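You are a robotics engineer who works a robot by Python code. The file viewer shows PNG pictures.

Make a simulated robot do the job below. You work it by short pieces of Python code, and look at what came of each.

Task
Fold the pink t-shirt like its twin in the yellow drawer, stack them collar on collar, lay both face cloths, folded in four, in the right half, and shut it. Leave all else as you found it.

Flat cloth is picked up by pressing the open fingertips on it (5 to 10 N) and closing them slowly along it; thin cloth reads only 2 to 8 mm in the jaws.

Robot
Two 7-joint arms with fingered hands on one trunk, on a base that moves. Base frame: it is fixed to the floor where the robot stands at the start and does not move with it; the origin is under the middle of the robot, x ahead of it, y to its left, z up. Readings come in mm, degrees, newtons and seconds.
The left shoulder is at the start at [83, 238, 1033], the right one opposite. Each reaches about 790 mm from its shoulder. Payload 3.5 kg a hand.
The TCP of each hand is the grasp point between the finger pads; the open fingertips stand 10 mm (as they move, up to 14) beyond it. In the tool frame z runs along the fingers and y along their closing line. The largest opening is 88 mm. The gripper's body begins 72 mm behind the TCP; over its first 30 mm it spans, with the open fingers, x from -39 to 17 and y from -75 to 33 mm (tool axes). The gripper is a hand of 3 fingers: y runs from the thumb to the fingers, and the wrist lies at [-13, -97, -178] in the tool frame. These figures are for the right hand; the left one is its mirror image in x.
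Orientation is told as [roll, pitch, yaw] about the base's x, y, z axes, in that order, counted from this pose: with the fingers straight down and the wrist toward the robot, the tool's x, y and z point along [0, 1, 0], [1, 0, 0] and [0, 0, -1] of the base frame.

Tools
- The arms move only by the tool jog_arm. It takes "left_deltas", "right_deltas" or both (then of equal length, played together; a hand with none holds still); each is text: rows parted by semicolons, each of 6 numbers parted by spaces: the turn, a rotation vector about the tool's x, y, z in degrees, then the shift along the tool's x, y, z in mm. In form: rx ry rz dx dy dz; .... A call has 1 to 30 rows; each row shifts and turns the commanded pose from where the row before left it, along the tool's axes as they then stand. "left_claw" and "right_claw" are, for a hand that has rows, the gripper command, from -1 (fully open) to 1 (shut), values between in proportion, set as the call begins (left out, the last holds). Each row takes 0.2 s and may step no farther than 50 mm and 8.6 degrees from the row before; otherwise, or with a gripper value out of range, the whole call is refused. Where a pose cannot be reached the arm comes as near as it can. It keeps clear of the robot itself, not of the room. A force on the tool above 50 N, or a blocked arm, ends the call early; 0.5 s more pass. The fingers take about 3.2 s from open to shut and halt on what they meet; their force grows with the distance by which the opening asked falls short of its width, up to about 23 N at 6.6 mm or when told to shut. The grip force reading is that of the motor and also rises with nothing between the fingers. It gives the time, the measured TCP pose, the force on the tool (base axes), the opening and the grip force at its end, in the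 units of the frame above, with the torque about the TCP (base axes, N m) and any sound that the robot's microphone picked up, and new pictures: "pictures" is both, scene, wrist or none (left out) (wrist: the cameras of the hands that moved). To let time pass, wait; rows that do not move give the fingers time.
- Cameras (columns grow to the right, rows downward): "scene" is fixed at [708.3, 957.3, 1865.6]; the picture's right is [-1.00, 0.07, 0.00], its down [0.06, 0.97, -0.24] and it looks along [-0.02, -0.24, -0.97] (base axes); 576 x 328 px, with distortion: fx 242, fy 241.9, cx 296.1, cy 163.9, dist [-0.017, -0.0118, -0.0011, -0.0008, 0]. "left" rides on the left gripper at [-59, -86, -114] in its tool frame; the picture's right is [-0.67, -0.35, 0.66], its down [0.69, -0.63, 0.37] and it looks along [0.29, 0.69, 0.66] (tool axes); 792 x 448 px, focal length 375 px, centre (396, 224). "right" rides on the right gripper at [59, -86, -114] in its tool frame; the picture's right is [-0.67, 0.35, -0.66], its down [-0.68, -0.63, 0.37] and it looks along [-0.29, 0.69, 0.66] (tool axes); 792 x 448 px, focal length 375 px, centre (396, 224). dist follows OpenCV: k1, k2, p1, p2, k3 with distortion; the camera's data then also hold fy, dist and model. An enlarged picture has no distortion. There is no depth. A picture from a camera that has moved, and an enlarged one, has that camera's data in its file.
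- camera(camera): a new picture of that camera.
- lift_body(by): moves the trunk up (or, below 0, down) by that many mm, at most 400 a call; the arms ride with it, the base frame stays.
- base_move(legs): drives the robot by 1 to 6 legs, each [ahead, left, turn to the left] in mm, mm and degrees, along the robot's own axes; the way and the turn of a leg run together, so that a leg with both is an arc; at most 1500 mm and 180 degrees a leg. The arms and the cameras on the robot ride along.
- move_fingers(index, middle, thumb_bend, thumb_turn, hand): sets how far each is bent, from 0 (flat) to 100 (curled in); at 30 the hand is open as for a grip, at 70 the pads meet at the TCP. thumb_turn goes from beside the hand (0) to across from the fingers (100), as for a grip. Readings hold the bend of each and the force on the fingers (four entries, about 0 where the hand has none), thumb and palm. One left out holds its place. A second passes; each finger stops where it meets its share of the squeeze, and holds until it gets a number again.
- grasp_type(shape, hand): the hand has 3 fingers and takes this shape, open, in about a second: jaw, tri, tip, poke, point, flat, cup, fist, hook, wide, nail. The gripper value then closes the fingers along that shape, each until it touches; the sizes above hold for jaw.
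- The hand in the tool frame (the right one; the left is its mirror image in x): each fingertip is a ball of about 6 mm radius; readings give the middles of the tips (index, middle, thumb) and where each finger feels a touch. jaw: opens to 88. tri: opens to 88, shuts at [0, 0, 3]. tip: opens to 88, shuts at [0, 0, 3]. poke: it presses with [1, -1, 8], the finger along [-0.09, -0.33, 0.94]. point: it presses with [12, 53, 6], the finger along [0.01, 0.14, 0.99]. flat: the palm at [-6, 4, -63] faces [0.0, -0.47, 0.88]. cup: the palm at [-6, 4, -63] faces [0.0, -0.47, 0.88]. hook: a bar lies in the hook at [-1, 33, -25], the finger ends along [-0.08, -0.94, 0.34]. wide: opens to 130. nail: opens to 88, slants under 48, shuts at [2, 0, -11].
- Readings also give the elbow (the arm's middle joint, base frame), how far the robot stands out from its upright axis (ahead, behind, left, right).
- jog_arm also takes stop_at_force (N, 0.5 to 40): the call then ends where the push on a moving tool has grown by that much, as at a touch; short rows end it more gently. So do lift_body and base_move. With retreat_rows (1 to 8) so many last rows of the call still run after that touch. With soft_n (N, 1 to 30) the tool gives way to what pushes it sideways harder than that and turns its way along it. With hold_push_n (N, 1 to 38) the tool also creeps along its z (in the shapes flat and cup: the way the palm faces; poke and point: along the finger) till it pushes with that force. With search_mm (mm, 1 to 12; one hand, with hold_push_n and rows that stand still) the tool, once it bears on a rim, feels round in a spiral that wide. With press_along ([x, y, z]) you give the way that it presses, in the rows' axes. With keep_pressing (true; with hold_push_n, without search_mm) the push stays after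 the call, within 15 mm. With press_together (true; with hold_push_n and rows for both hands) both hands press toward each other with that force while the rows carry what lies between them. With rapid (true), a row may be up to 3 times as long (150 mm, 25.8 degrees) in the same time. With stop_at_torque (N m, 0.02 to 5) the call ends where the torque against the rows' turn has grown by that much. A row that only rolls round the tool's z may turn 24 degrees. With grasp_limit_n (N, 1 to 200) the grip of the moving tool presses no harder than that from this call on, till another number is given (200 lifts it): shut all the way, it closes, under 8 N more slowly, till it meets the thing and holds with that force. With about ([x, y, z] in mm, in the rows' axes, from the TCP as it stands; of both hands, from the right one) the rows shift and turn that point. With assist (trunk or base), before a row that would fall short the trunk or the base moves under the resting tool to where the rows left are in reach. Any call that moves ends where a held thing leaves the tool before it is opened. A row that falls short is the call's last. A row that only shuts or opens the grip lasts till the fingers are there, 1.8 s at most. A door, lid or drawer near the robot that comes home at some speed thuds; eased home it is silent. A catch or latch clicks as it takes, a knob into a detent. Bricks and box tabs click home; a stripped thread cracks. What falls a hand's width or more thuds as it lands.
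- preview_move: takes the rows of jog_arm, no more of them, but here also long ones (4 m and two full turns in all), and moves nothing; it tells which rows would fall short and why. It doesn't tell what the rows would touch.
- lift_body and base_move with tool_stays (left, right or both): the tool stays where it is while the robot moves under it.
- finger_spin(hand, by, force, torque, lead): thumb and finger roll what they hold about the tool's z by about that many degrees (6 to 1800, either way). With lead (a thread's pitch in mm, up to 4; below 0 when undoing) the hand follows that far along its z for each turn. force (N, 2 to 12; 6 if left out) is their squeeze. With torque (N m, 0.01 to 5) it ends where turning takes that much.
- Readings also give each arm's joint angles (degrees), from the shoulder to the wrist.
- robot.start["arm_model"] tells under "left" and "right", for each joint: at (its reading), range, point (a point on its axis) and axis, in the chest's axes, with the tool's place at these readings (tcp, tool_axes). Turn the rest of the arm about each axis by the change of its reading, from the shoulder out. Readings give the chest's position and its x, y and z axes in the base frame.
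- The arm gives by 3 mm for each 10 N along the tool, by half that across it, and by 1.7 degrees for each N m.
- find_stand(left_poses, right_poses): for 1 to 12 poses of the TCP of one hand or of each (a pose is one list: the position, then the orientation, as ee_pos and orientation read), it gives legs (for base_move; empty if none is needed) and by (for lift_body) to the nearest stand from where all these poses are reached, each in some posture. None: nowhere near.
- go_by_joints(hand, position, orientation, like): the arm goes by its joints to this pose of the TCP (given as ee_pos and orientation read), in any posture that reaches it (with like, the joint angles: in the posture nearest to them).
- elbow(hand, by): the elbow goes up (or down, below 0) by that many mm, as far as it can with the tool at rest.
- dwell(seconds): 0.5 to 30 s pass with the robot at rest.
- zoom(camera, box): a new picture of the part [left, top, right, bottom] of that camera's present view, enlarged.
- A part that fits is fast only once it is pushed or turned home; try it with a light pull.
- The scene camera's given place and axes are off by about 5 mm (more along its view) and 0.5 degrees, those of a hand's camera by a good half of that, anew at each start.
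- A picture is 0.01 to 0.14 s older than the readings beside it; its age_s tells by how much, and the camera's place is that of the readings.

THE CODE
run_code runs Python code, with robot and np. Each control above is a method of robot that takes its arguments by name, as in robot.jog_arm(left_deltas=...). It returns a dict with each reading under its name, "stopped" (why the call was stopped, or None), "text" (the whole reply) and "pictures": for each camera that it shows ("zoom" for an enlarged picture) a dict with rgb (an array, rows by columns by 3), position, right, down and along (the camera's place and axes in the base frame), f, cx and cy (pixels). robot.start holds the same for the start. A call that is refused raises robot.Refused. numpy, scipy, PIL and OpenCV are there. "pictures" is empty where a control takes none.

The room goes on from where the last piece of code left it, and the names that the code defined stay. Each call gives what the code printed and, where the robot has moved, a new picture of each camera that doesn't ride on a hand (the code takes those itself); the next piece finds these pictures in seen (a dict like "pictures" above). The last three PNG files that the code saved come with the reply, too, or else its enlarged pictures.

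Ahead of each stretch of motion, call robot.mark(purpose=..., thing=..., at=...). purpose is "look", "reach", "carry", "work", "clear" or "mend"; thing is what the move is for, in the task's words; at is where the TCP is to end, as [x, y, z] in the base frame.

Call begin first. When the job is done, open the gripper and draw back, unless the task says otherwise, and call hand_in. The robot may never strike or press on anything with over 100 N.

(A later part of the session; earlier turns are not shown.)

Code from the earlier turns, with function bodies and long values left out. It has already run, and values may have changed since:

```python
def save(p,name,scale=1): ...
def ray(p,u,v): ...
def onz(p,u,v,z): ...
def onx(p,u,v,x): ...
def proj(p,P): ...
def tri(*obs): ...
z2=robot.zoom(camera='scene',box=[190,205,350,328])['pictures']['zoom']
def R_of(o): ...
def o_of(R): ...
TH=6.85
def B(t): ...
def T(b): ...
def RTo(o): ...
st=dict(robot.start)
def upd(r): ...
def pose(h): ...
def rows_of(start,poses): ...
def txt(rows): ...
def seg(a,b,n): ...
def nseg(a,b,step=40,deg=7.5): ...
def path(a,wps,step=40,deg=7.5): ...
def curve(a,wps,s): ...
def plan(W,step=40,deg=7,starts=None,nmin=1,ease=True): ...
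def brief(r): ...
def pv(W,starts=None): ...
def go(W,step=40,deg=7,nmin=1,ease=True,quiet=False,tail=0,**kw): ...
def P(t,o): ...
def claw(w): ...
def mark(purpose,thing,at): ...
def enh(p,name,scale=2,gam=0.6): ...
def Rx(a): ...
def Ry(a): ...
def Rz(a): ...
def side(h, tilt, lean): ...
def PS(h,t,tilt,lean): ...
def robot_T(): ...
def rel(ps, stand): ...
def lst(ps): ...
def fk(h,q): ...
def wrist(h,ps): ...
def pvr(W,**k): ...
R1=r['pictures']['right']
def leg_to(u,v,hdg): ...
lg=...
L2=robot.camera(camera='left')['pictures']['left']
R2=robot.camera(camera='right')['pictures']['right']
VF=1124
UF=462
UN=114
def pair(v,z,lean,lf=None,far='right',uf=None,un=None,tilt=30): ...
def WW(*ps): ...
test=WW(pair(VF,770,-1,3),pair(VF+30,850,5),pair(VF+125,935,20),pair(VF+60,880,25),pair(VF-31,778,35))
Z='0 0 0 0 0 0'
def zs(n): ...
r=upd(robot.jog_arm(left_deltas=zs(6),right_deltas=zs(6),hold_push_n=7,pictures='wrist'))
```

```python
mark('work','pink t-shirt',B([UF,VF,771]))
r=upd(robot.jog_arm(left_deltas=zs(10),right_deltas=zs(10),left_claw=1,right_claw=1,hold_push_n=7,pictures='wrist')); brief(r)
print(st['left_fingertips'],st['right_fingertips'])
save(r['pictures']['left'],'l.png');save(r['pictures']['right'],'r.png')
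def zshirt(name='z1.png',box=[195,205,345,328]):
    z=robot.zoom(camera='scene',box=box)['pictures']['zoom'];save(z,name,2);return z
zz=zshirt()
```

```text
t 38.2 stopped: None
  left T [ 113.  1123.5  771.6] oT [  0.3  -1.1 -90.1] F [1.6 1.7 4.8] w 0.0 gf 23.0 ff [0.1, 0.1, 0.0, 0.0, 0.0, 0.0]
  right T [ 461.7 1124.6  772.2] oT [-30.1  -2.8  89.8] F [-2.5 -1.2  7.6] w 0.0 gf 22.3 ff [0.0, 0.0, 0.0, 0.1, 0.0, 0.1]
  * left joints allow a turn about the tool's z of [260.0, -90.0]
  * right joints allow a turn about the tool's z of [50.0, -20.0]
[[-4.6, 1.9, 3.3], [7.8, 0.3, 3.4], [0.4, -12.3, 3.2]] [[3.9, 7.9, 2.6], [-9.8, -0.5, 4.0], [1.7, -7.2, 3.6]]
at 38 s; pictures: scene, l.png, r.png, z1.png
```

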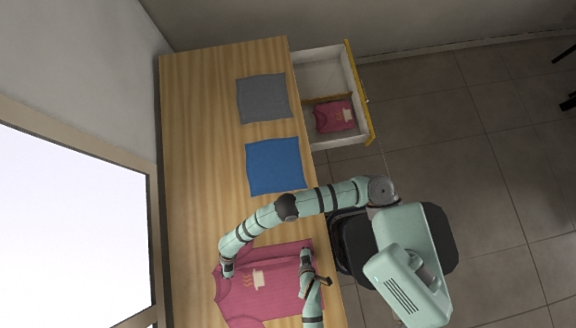

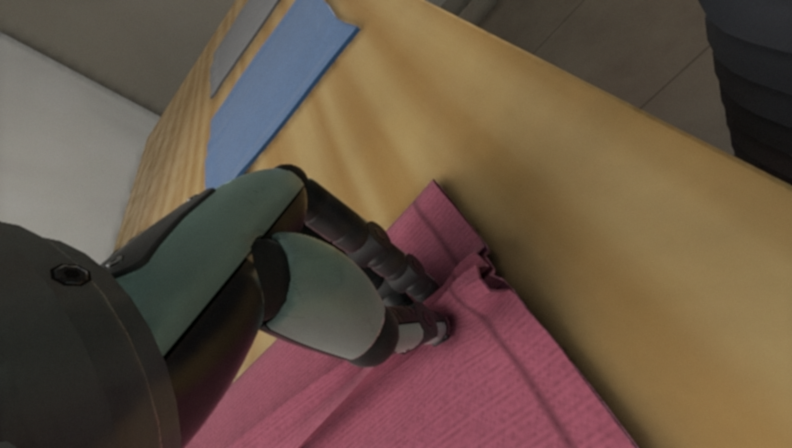

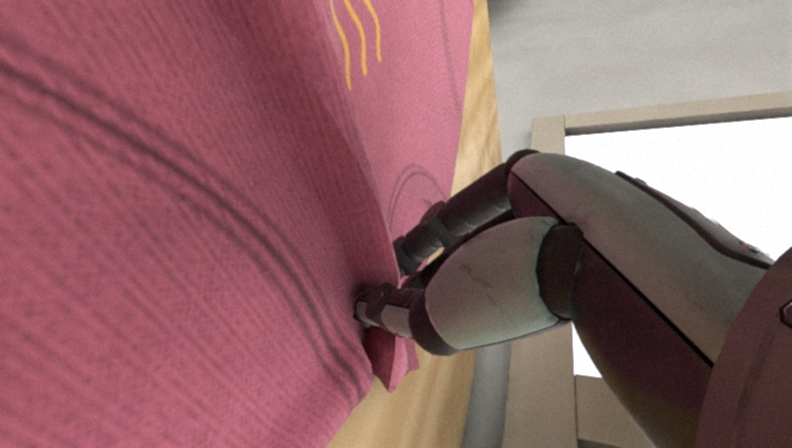

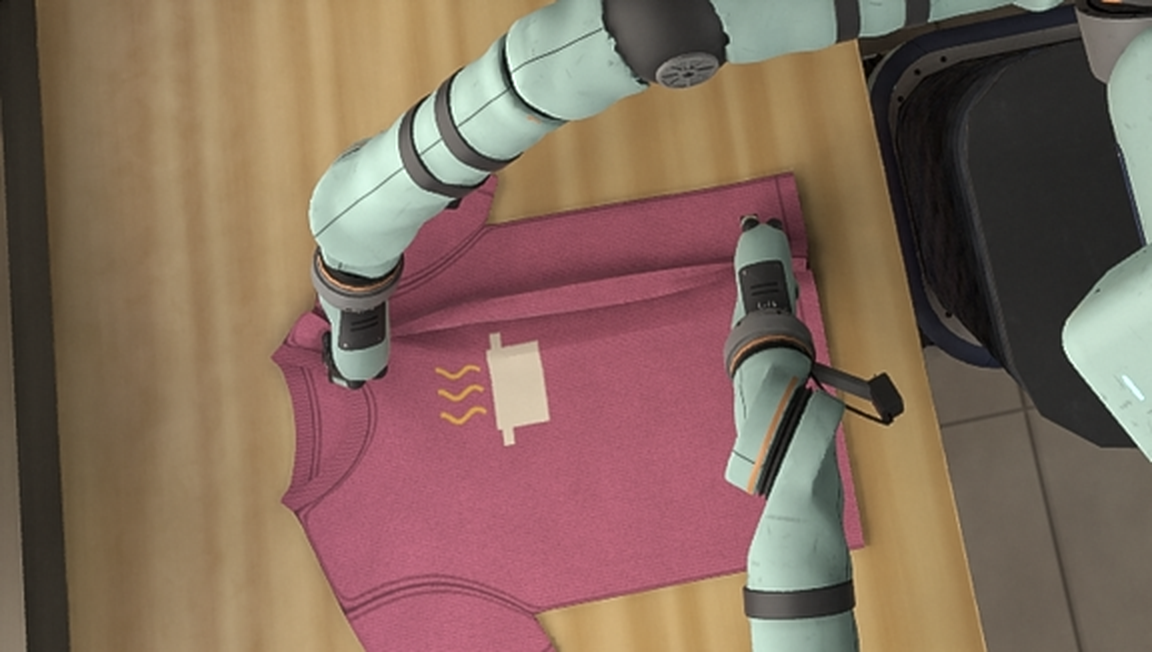

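```python
def pair(v,z,lean,lf=None,far='right',uf=None,un=None,tilt=30,dvn=0):
    near='left' if far=='right' else 'right'
    return {far:PS(far,[uf or UF,v,z],tilt,lean if lf is None else lf),near:PS(near,[un or UN,v+dvn,z],0,lean)}
UN=112
W=WW(pair(VF+8,805,2,5,dvn=-2),pair(VF+48,880,8,10,dvn=-4),pair(VF+120,942,15,18,dvn=-4))
print(pvr(W,step=22))
mark('work','pink t-shirt',B([UF,VF+120,942]))
r=go(W,step=22,pictures='wrist')
save(r['pictures']['left'],'l.png');save(r['pictures']['right'],'r.png');zz=zshirt()
```

```text
every row is in reach
t 41.3 stopped: None
  left T [ 112.6 1240.6  939.3] oT [ -0.2  15.  -90. ] F [0.3 0.  0. ] w 0.0 gf 23.2 ff [0.0, 0.1, 0.1, 0.0, 0.0, 0.0]
  right T [ 462.5 1244.4  939.7] oT [-30.1 -18.2  90.4] F [-3.8 -0.9 -0.4] w 0.0 gf 22.8 ff [0.0, 0.1, 0.0, 0.1, 0.0, 0.1]
  * left joints allow a turn about the tool's z of [40.0, -140.0]
  * right joints allow a turn about the tool's z of [140.0, -10.0]
at 42 s; pictures: scene, l.png, r.png, z1.png
```

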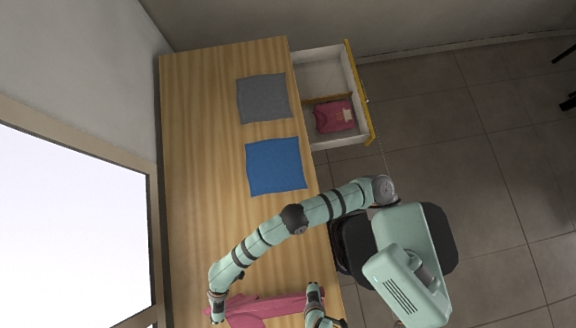

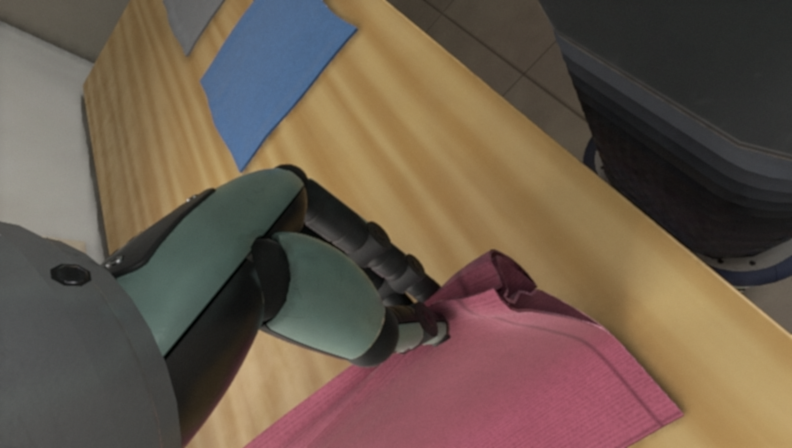

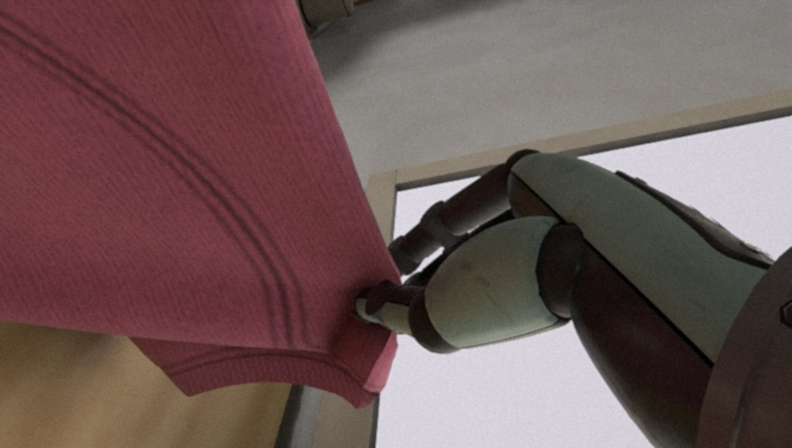

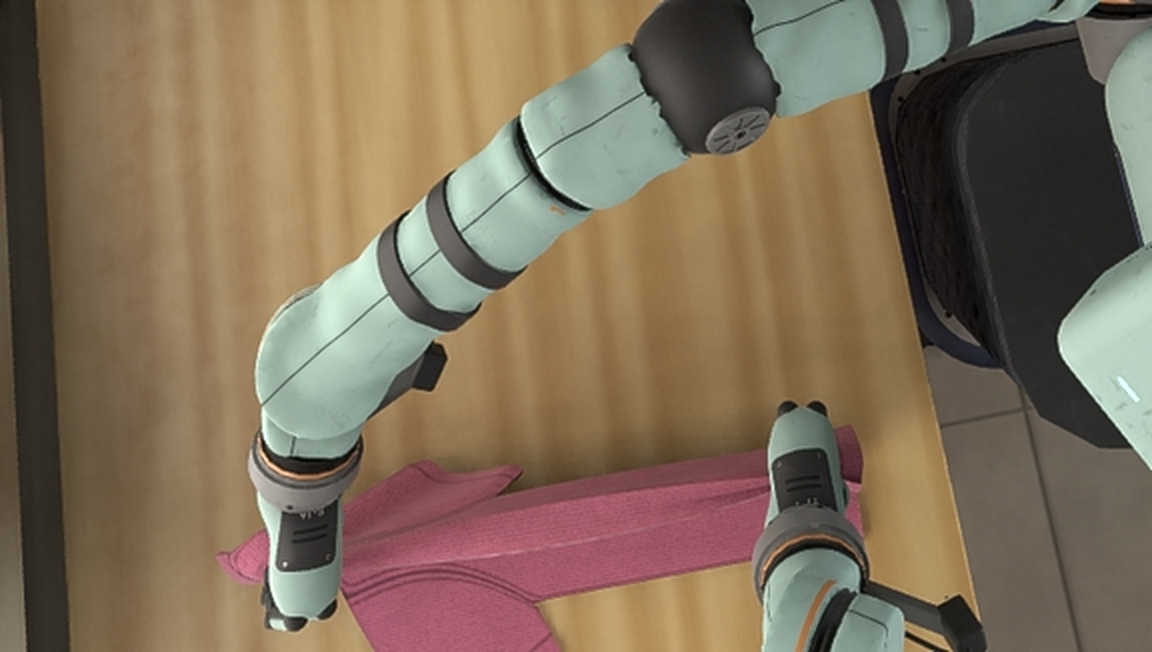

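```python
for n,(u,v) in dict(c1=(520,467),c2=(420,462),hemcorner=(852,427),pitL=(538,600),crestmid=(560,520)).items():
    print(n,[T(onz(zz,u/2,v/2,z)) for z in(765,790,840,880,945)])
print(T(onz(r['pictures']['left'],683,412,762)))
z_=robot.zoom(camera='scene',box=[205,280,335,328])['pictures']['zoom'];enh(z_,'z1.png',2.5,0.9)
```

```text
c1 [array([ 335.6, 1252.3,  765. ]), array([ 331. , 1246.6,  790. ]), array([ 321.7, 1235.3,  840. ]), array([ 314.3, 1226.2,  880. ]), array([ 302.3, 1211.5,  945. ])]
c2 [array([ 413.5, 1234. ,  765. ]), array([ 407.1, 1228.7,  790. ]), array([ 394.3, 1218.2,  840. ]), array([ 384.1, 1209.8,  880. ]), array([ 367.4, 1196.2,  945. ])]
hemcorner [array([  69.5, 1272.7,  765. ]), array([  70.9, 1266.6,  790. ]), array([  73.7, 1254.3,  840. ]), array([  76. , 1244.5,  880. ]), array([  79.7, 1228.6,  945. ])]
pitL [array([ 335.8, 1347.9,  765. ]), array([ 331.1, 1340.1,  790. ]), array([ 321.9, 1324.4,  840. ]), array([ 314.4, 1311.8,  880. ]), array([ 302.4, 1291.4,  945. ])]
crestmid [array([ 310.2, 1295.7,  765. ]), array([ 306.2, 1289.1,  790. ]), array([ 298.1, 1275.8,  840. ]), array([ 291.6, 1265.1,  880. ]), array([ 281. , 1247.8,  945. ])]
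[  80.9 1349.9  762. ]
at 42 s; pictures: z1.png
```

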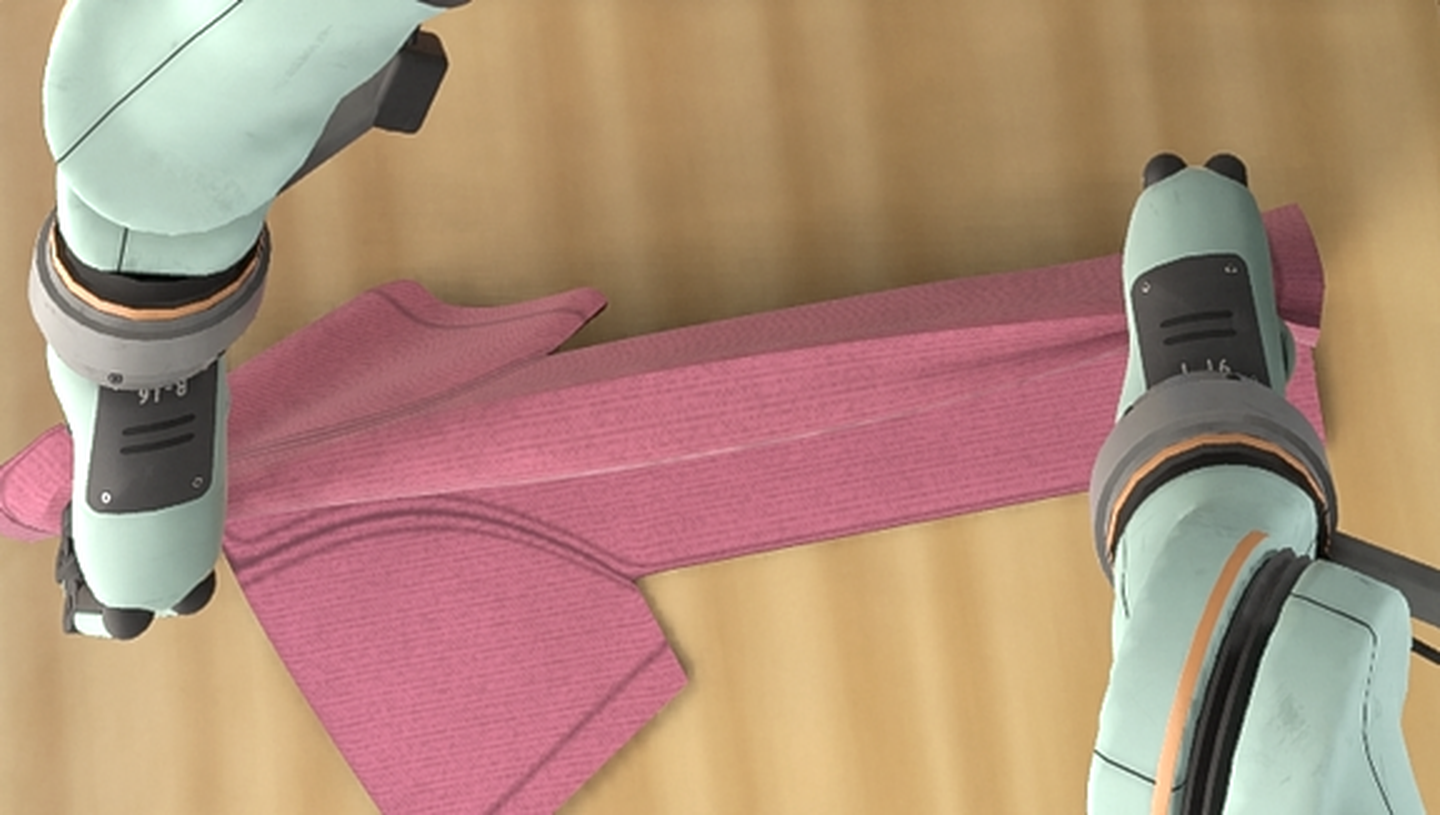

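```python
W=WW(pair(1234,920,16,18,dvn=-4),pair(1198,893,19,19,dvn=-4),pair(1120,825,25,21,dvn=-4),pair(1068,786,30,22,dvn=-4),pair(1052,781,30,22,dvn=-4))
print(pvr(W,step=18))
mark('work','pink t-shirt',B([UF,1052,781]))
r=go(W,step=18,pictures='wrist')
save(r['pictures']['left'],'l.png');save(r['pictures']['right'],'r.png');zz=zshirt(box=[195,190,345,328])
```

```text
every row is in reach
t 46.3 stopped: None
  left T [ 113.  1047.3  781.4] oT [  0.   30.1 -90. ] F [-1.5  0.5  1.5] w 0.0 gf 23.2 ff [0.1, 0.0, 0.0, 0.0, 0.0, 0.0]
  right T [ 460.9 1050.5  780.1] oT [-29.6 -22.   89.7] F [-2.2  0.3 -0.4] w 0.0 gf 23.3 ff [0.0, 0.1, 0.1, 0.0, 0.0, 0.0]
  * left joints allow a turn about the tool's z of [70.0, -30.0]
  * right joints allow a turn about the tool's z of [40.0, -20.0]
at 46 s; pictures: scene, l.png, r.png, z1.png
```

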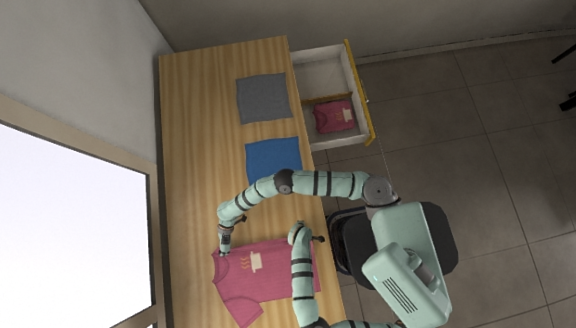

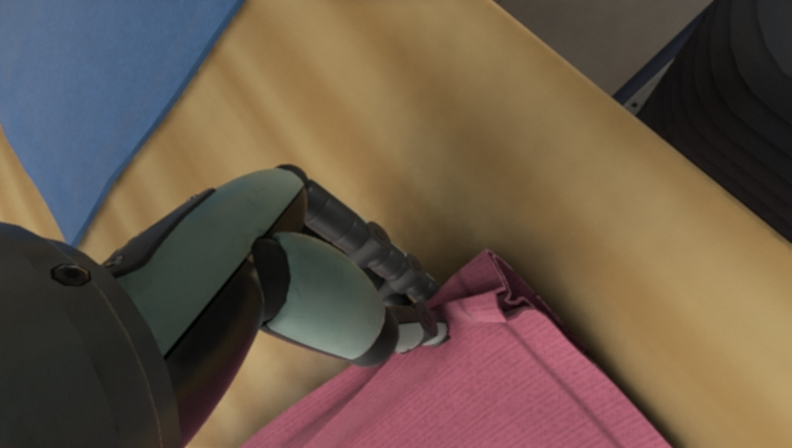

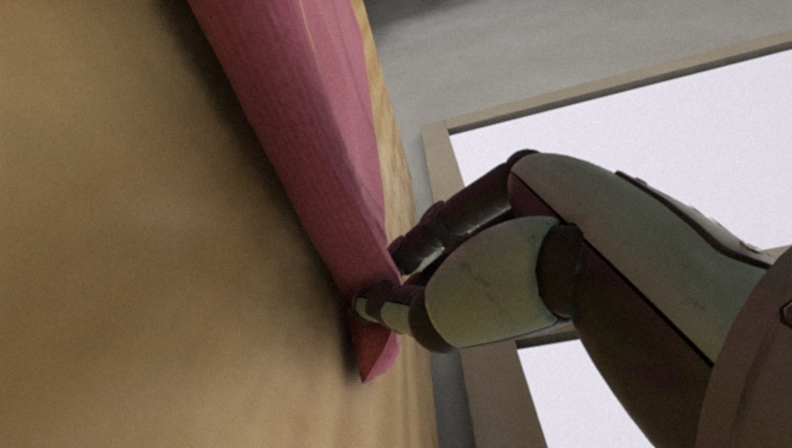

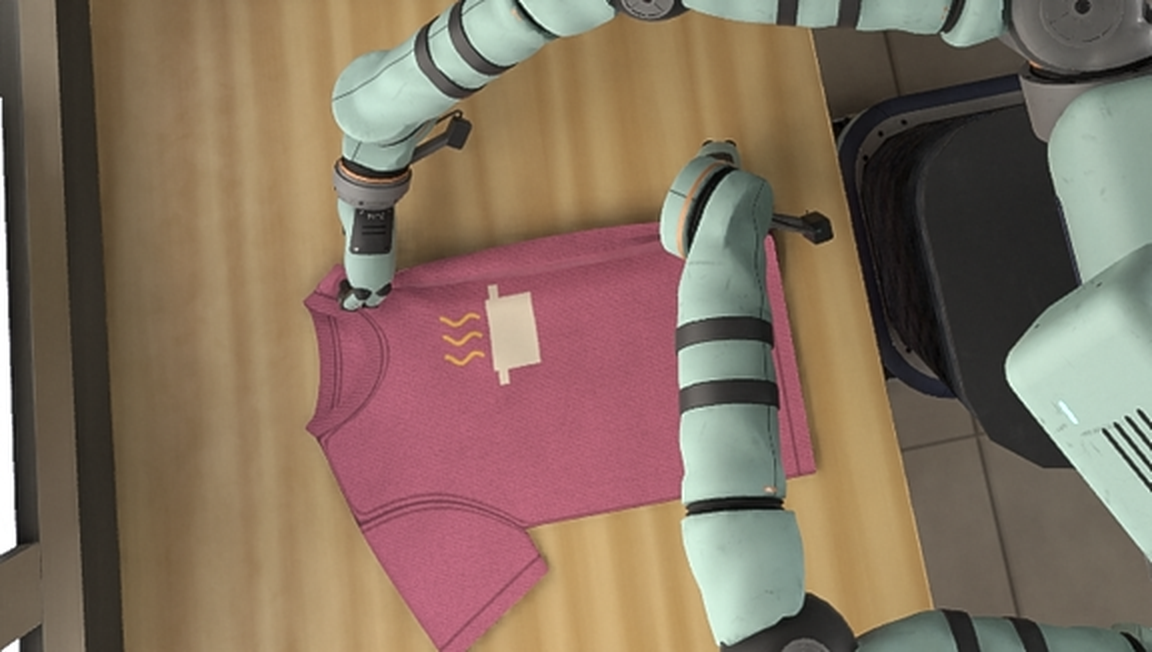

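```python
for n,(u,v) in dict(hemL=(815,472),pitL=(527,527),potTR=(492,285),potTL=(505,384),tipL=(306,429),edge=(540,236)).items(): print(n,T(onz(zz,u/2,v/2,762)))
W=WW(pair(1030,805,28,20),pair(1075,850,12,10),pair(1200,850,-1,3,uf=455))
W2=WW(pair(1200,772,-1,3),pair(1150,880,-8,-5),pair(1045,930,-15,-10),pair(1186,781,-30,-22))
print(pvr(W)); print(pv({h:W[h]+W2[h] for h in W})[0])
mark('clear','pink t-shirt',B([UF,1030,805]))
r=upd(robot.jog_arm(left_deltas=Z,right_deltas=Z,left_claw=claw(22),right_claw=claw(22))); brief(r)
mark('reach','pink t-shirt',B([UF,1200,850]))
r=go(W,step=30,left_claw=claw(44),right_claw=claw(44),pictures='wrist')
L3=r['pictures']['left'];R3=r['pictures']['right']
save(L3,'l.png');save(R3,'r.png');zz=zshirt(box=[195,205,345,328])
```

```text
hemL [  79.5 1289.   762. ]
pitL [ 339.9 1285.2  762. ]
potTR [ 341.9 1078.3  762. ]
potTL [ 342.3 1165.2  762. ]
tipL [ 524.6 1169.2  762. ]
edge [ 291.4 1043.5  762. ]
every row is in reach
right hand would fall short: row 7 (row 7: joint 3, 5 at its end (1 is at the shoulder); short by 82.0 mm and 6.0 degrees; the last pose is in reach with the trunk moved by -100.0 mm; with assist the robot looks for a place from which the rows are in reach)
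t 47.4 stopped: None
  left T [ 113.  1047.3  781.5] oT [  0.   30.1 -90. ] F [-1.9  0.3  1.3] w 23.7 gf 0.0 ff [0.0, 0.1, 0.0, 0.1, 0.0, 0.1]
  right T [ 461.  1050.6  780. ] oT [-29.6 -22.   89.9] F [-1.6  0.3 -0.5] w 22.5 gf 0.2 ff [0.0, 0.1, 0.0, 0.0, 0.0, 0.0]
  * left joints allow a turn about the tool's z of [70.0, -30.0]
  * right joints allow a turn about the tool's z of [40.0, -20.0]
t 50.4 stopped: None
  left T [ 111.2 1200.4  849.2] oT [  0.2  -1.1 -90. ] F [1.  0.5 1. ] w 42.9 gf 0.0 ff [0.0, 0.0, 0.0, 0.1, 0.1, 0.1]
  right T [ 454.6 1199.9  850.7] oT [-30.2  -2.9  90. ] F [-1.7  0.3  0.7] w 43.2 gf 0.0 ff [0.0, 0.0, 0.0, 0.0, 0.0, 0.0]
  * left joints allow a turn about the tool's z of [90.0, -50.0]
  * right joints allow a turn about the tool's z of [50.0, -20.0]
at 50 s; pictures: scene, l.png, r.png, z1.png
```

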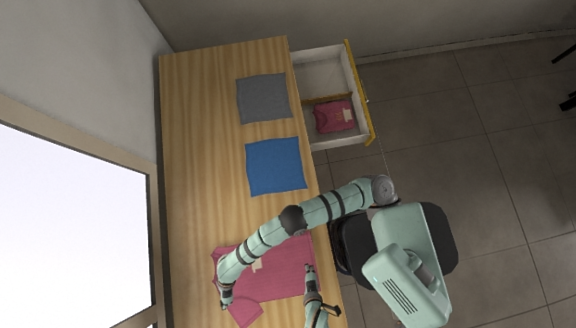

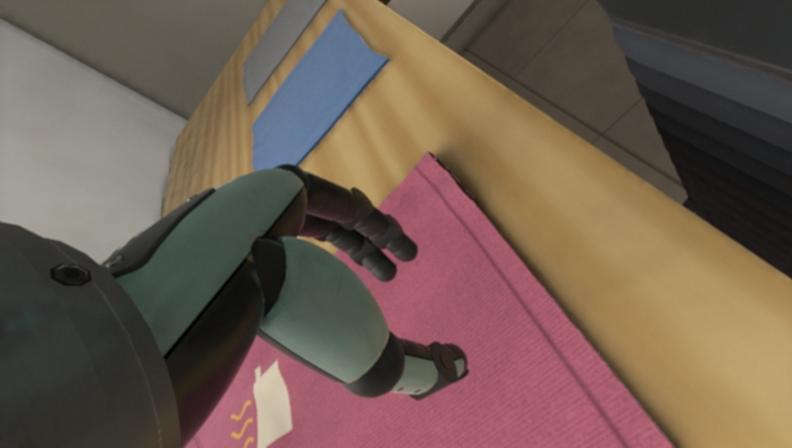

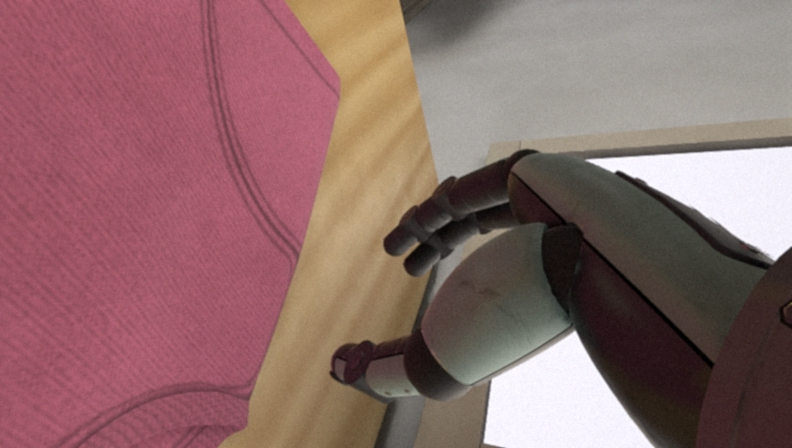

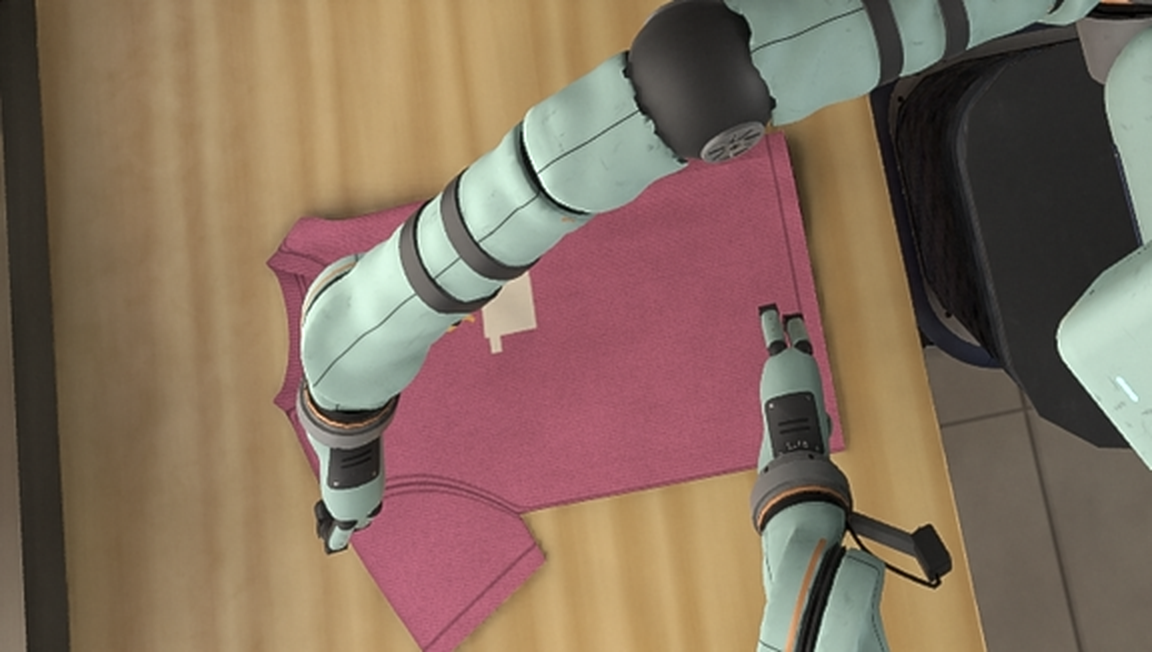

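```python
for n,(u,v) in dict(hemL=(846,448),hemR=(787,132),pitL=(522,513),potTL=(497,353),potBL=(537,327),tipL=(274,403),tipR=(266,262),shR=(302,217),edge=(420,203),edge2=(690,152)).items(): print(n,T(onz(zz,u/2,v/2,764)))
print('L3',T(onz(L3,430,151,767)),T(onz(L3,277,361,764)),T(onz(L3,255,369,764)),'R3',T(onz(R3,247,428,762)),T(onz(R3,340,92,762)))
print(st['right_joint angles'],st['left_joint angles'])
for lf in (-22,-15,-10,-5,0):
  for tilt in (30,40):
    W2=WW(pair(1205,772,-1,3,tilt=30),pair(1150,880,-8,0,tilt=tilt),pair(1045,930,-15,lf/2,tilt=tilt),pair(1120,860,-22,lf*.8,tilt=tilt),pair(1186,781,-30,lf,tilt=tilt))
    print(lf,tilt,pvr(W2,step=48,deg=8))
```

```text
hemL [  77.4 1287.1  764. ]
hemR [  75.3 1039.4  764. ]
pitL [ 339.1 1285.5  764. ]
potTL [ 341.8 1165.7  764. ]
potBL [ 306.8 1152.3  764. ]
tipL [ 523.9 1169.5  764. ]
tipR [ 519.6 1061.3  764. ]
shR [ 486.6 1031.6  764. ]
edge [ 388.4 1038.8  764. ]
edge2 [ 159.  1040.2  764. ]
L3 [  81.2 1046.2  767. ] [ 309.4 1088.4  764. ] [ 343.6 1074.6  764. ] R3 [ 531.3 1162.2  762. ] [ 426.6 1371.1  762. ]
[126.8, 20.4, -141.4, 50.4, -141.7, -33.0, -105.2] [99.8, 65.0, -78.3, 131.3, 106.4, -50.7, 10.5]
-22 30 right hand would fall short: row 12, 14 (row 12: joint 3, 5 at its end (1 is at the shoulder); short by 21.0 mm and 2.0 degrees; another posture of the arm reaches the last pose; with assist the robot looks for a place from which the rows are in reach)
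-22 40 right hand would fall short: row 13 (row 13: joint 3, 5 at its end (1 is at the shoulder); short by 36.0 mm and 4.0 degrees; another posture of the arm reaches the last pose; with assist the robot looks for a place from which the rows are in reach)
-15 30 every row is in reach
-15 40 every row is in reach
-10 30 every row is in reach
-10 40 every row is in reach
-5 30 every row is in reach
-5 40 every row is in reach
0 30 every row is in reach
0 40 every row is in reach
at 50 s; pictures: scene
```

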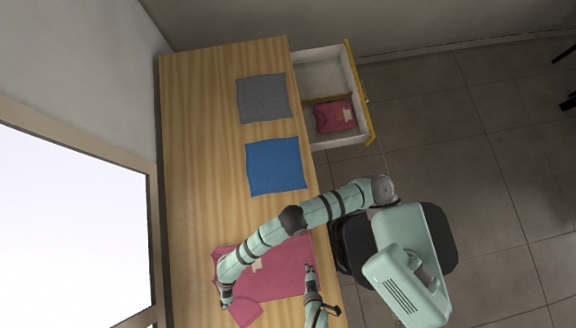

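```python
mark('reach','pink t-shirt',B([UF,1208,771]))
r=go(WW(pair(1208,776,-1,3,uf=UF-3,un=114,dvn=2)),step=30,quiet=True)
r=upd(robot.jog_arm(left_deltas=zs(5),right_deltas=zs(5),hold_push_n=7)); brief(r)
mark('work','pink t-shirt',B([UF,1208,771]))
r=upd(robot.jog_arm(left_deltas=zs(6),right_deltas=zs(6),left_claw=1,right_claw=1,hold_push_n=7,pictures='wrist')); brief(r)
print(st['left_fingertips'],st['right_fingertips'])
save(r['pictures']['left'],'l.png');save(r['pictures']['right'],'r.png');zz=zshirt()
```

```text
t 53.1 stopped: None
  left T [ 113.8 1209.9  770.7] oT [  0.1  -0.9 -90. ] F [1.6 0.7 7.3] w 43.8 gf 0.0 ff [0.0, 0.0, 0.1, 0.0, 0.0, 0.1]
  right T [ 461.3 1209.1  771.8] oT [-30.2  -2.9  90. ] F [-2.4 -1.   1.7] w 43.5 gf 0.1 ff [0.1, 0.0, 0.1, 0.0, 0.0, 0.0]
  * left joints allow a turn about the tool's z of [250.0, -90.0]
  * right joints allow a turn about the tool's z of [40.0, -10.0]
t 56.7 stopped: None
  left T [ 113.4 1210.   771.2] oT [ -0.1  -0.9 -90. ] F [2.7 1.4 5.8] w 0.0 gf 22.3 ff [0.1, 0.0, 0.1, 0.1, 0.0, 0.1]
  right T [ 462.1 1209.7  772.9] oT [-30.3  -3.   90.1] F [-3.9  0.7  6.5] w 0.0 gf 23.3 ff [0.1, 0.1, 0.1, 0.1, 0.0, 0.0]
  * left joints allow a turn about the tool's z of [250.0, -90.0]
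  * right joints allow a turn about the tool's z of [40.0, -10.0]
[[-4.9, -1.1, 2.3], [8.8, -1.5, 2.4], [1.0, -11.9, 3.0]] [[4.4, 4.6, 3.2], [-11.5, 1.8, 4.8], [0.0, -9.4, 3.2]]
at 57 s; pictures: scene, l.png, r.png, z1.png
```

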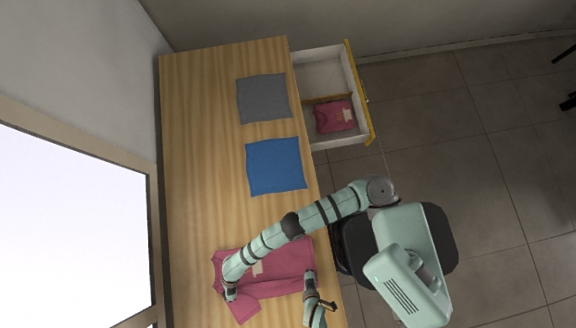

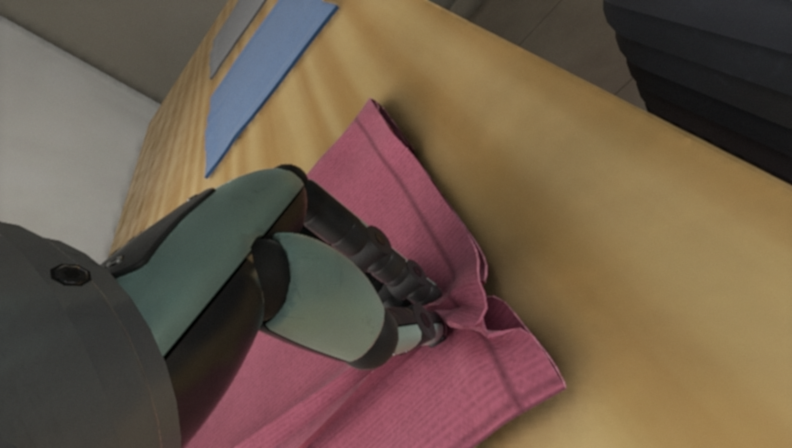

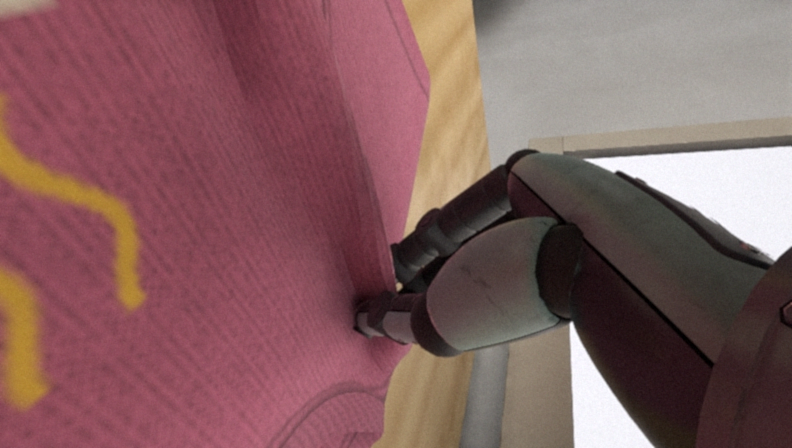

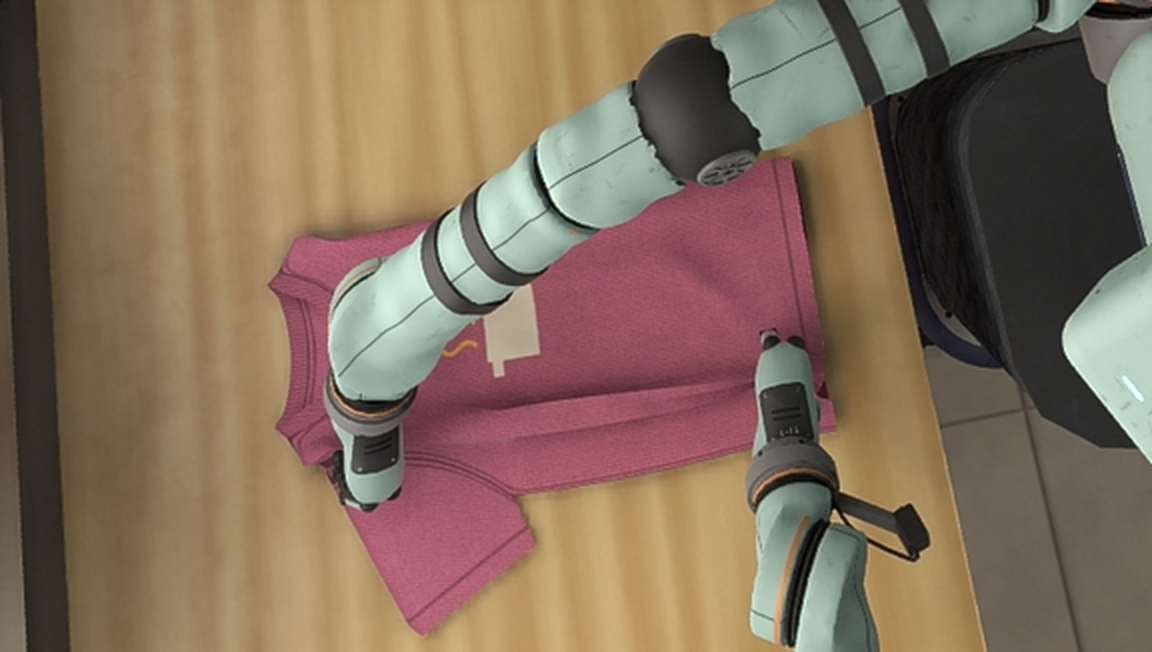

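```python
UN=113
W=WW(pair(1202,800,-3,1,dvn=-3),pair(1155,866,-8,-2,dvn=-3),pair(1095,912,-13,-5,dvn=-3),pair(1056,924,-15,-7,dvn=-3))
W2=WW(pair(1064,906,-16,-8,dvn=-2),pair(1136,838,-23,-11,dvn=0),pair(1190,790,-30,-14,dvn=2),pair(1203,781,-30,-14,dvn=3))
print(pvr({h:W[h]+W2[h] for h in W},step=30))
mark('work','pink t-shirt',B([UF,1056,924]))
r=go(W,step=22,pictures='wrist')
save(r['pictures']['left'],'l.png');save(r['pictures']['right'],'r.png');zz=zshirt()
```

```text
every row is in reach
t 60.2 stopped: None
  left T [ 113.8 1052.9  921. ] oT [  0.  -15.1 -90.1] F [ 0.4  1.2 -1.4] w 0.0 gf 22.9 ff [0.0, 0.0, 0.0, 0.0, 0.0, 0.0]
  right T [ 462.3 1054.7  920.6] oT [-29.9   7.   90. ] F [-3.  -1.1 -1. ] w 0.0 gf 22.4 ff [0.0, 0.0, 0.0, 0.1, 0.0, 0.0]
  * left joints allow a turn about the tool's z of [90.0, -140.0]
  * right joints allow a turn about the tool's z of [190.0, -20.0]
at 61 s; pictures: scene, l.png, r.png, z1.png
```

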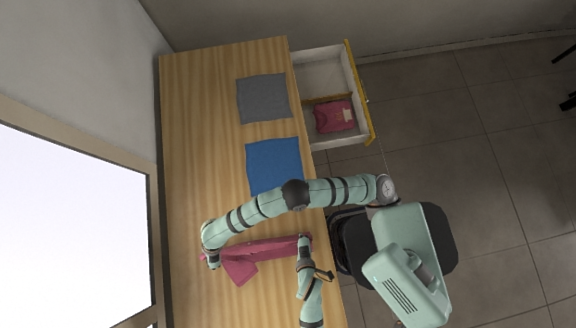

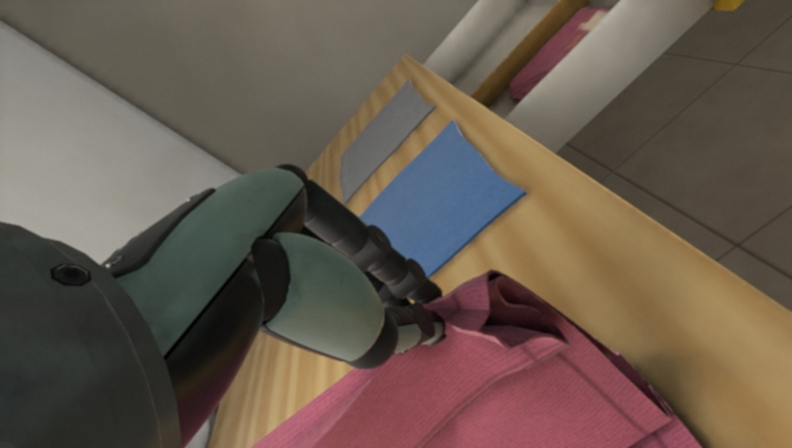

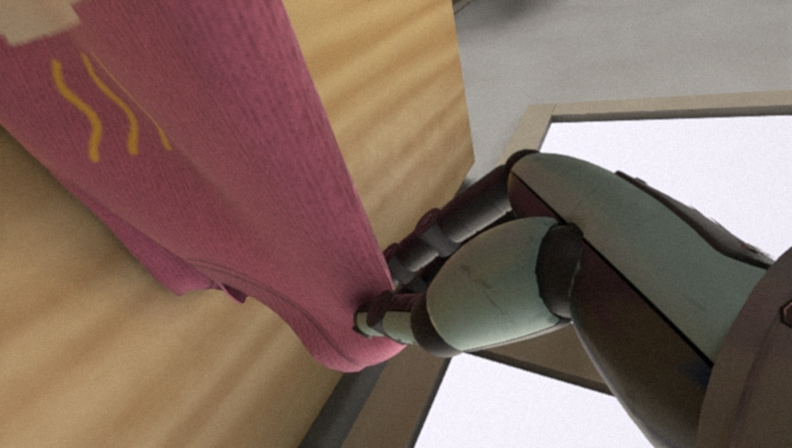

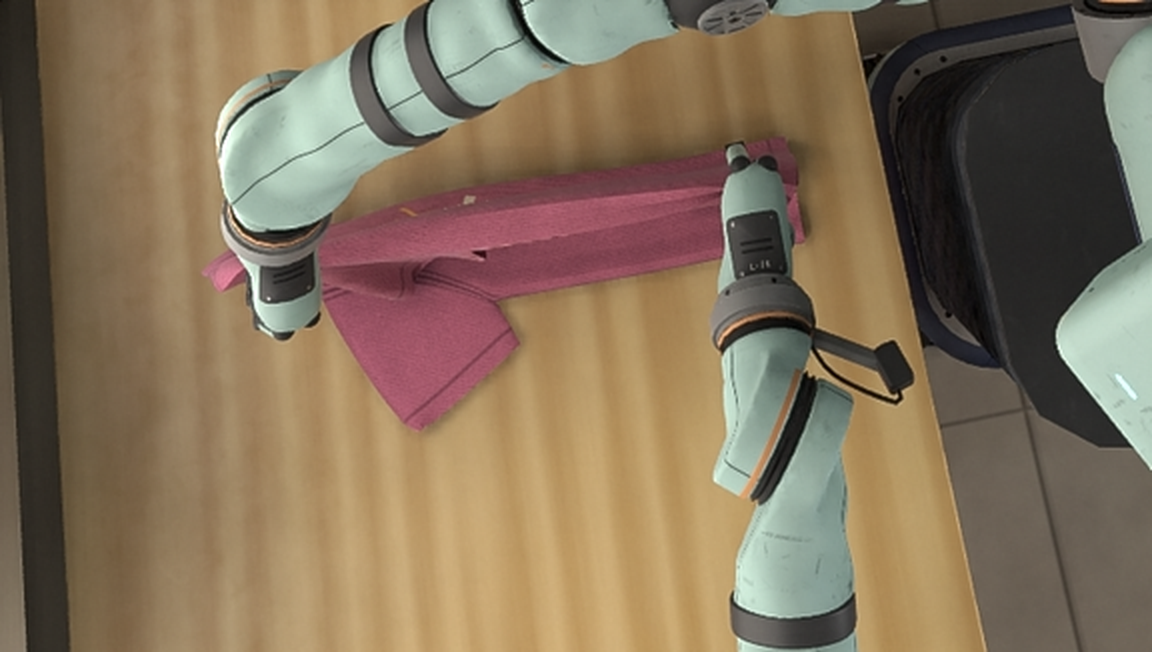

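```python
for n,(u,v) in dict(flaphem=(804,241),pit=(497,300),cuff1=(520,342),tip=(415,431),crease=(788,138),tip2=(400,298),cuff2=(486,260)).items(): print(n,[T(onz(zz,u/2,v/2,z)) for z in(763,780,820)])
z_=robot.zoom(camera='scene',box=[200,225,320,295])['pictures']['zoom'];enh(z_,'z1.png',2.5,0.9)
```

```text
flaphem [array([  78.7, 1127.7,  763. ]), array([  79.5, 1125.7,  780. ]), array([  81.5, 1121.2,  820. ])]
pit [array([ 336.2, 1125.9,  763. ]), array([ 333., 1124.,  780.]), array([ 325.6, 1119.5,  820. ])]
cuff1 [array([ 322.3, 1161.1,  763. ]), array([ 319.4, 1158.7,  780. ]), array([ 312.5, 1152.9,  820. ])]
tip [array([ 415. , 1211.2,  763. ]), array([ 410.7, 1208. ,  780. ]), array([ 400.4, 1200.4,  820. ])]
crease [array([  75.4, 1044.4,  763. ]), array([  76.2, 1043.7,  780. ]), array([  78.3, 1042.2,  820. ])]
tip2 [array([ 414.4, 1109.6,  763. ]), array([ 410., 1108.,  780.]), array([ 399.8, 1104.1,  820. ])]
cuff2 [array([ 340.7, 1093.5,  763. ]), array([ 337.5, 1092.1,  780. ]), array([ 329.9, 1088.8,  820. ])]
at 61 s; pictures: z1.png
```

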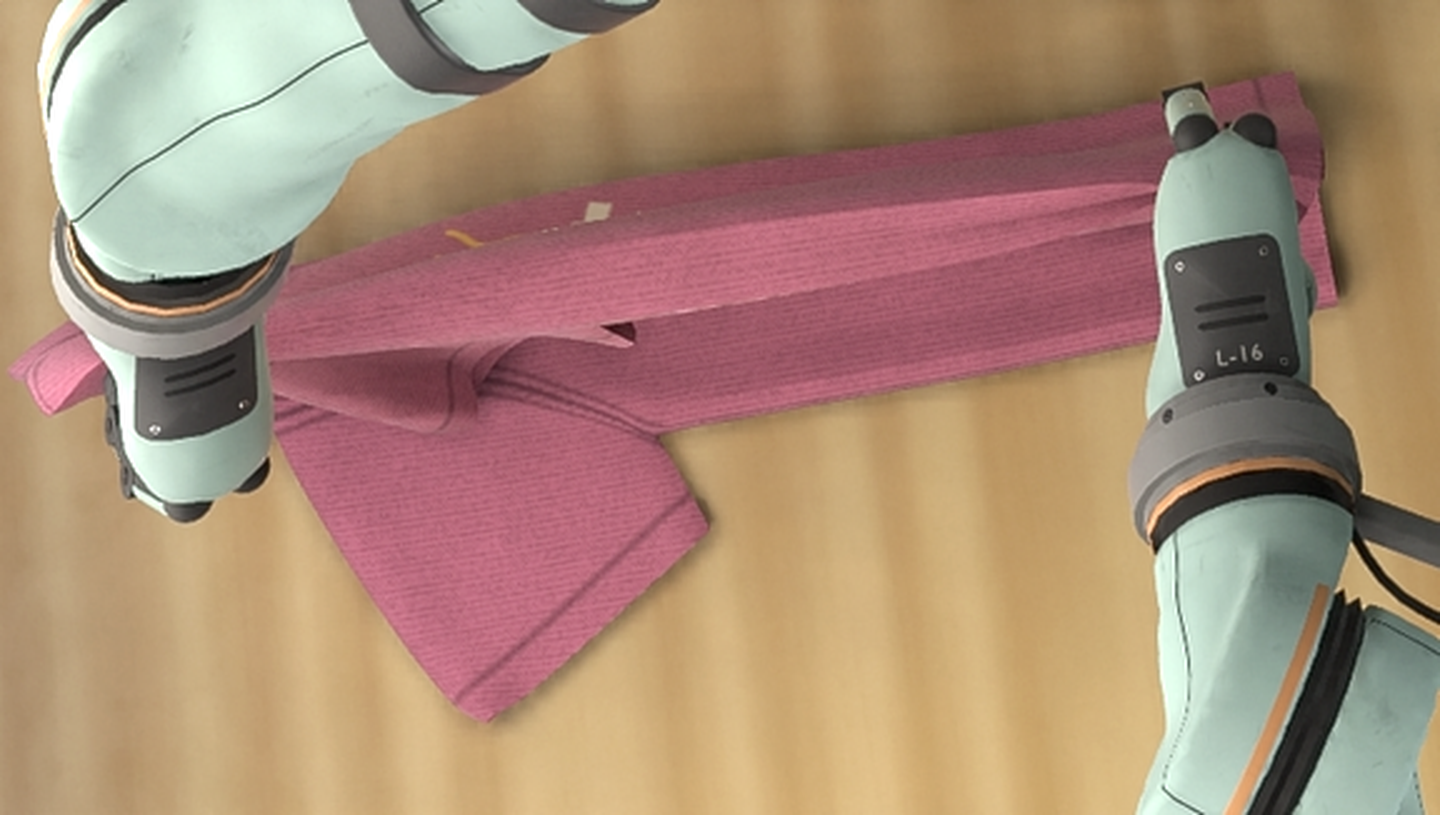

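```python
W=WW(pair(1036,944,-15,-7,dvn=-3))
mark('work','pink t-shirt',B([UF,1036,944]))
r=go(W,step=15)
z_=robot.zoom(camera='scene',box=[200,220,320,290])['pictures']['zoom'];enh(z_,'z1.png',2.5,0.9)
save(robot.camera(camera='left')['pictures']['left'],'l.png')
```

```text
t 61.9 stopped: None
  left T [ 112.7 1033.1  943.2] oT [ -0.1 -14.9 -89.6] F [ 1.4  1.4 -1.3] w 0.0 gf 23.1 ff [0.1, 0.0, 0.0, 0.0, 0.0, 0.1]
  right T [ 462.  1035.3  943.3] oT [-29.9   7.   89.9] F [-2.4 -0.6 -0.9] w 0.0 gf 23.0 ff [0.0, 0.1, 0.0, 0.0, 0.0, 0.0]
  * left joints allow a turn about the tool's z of [90.0, -130.0]
  * right joints allow a turn about the tool's z of [190.0, -20.0]
at 62 s; pictures: scene, z1.png, l.png
```

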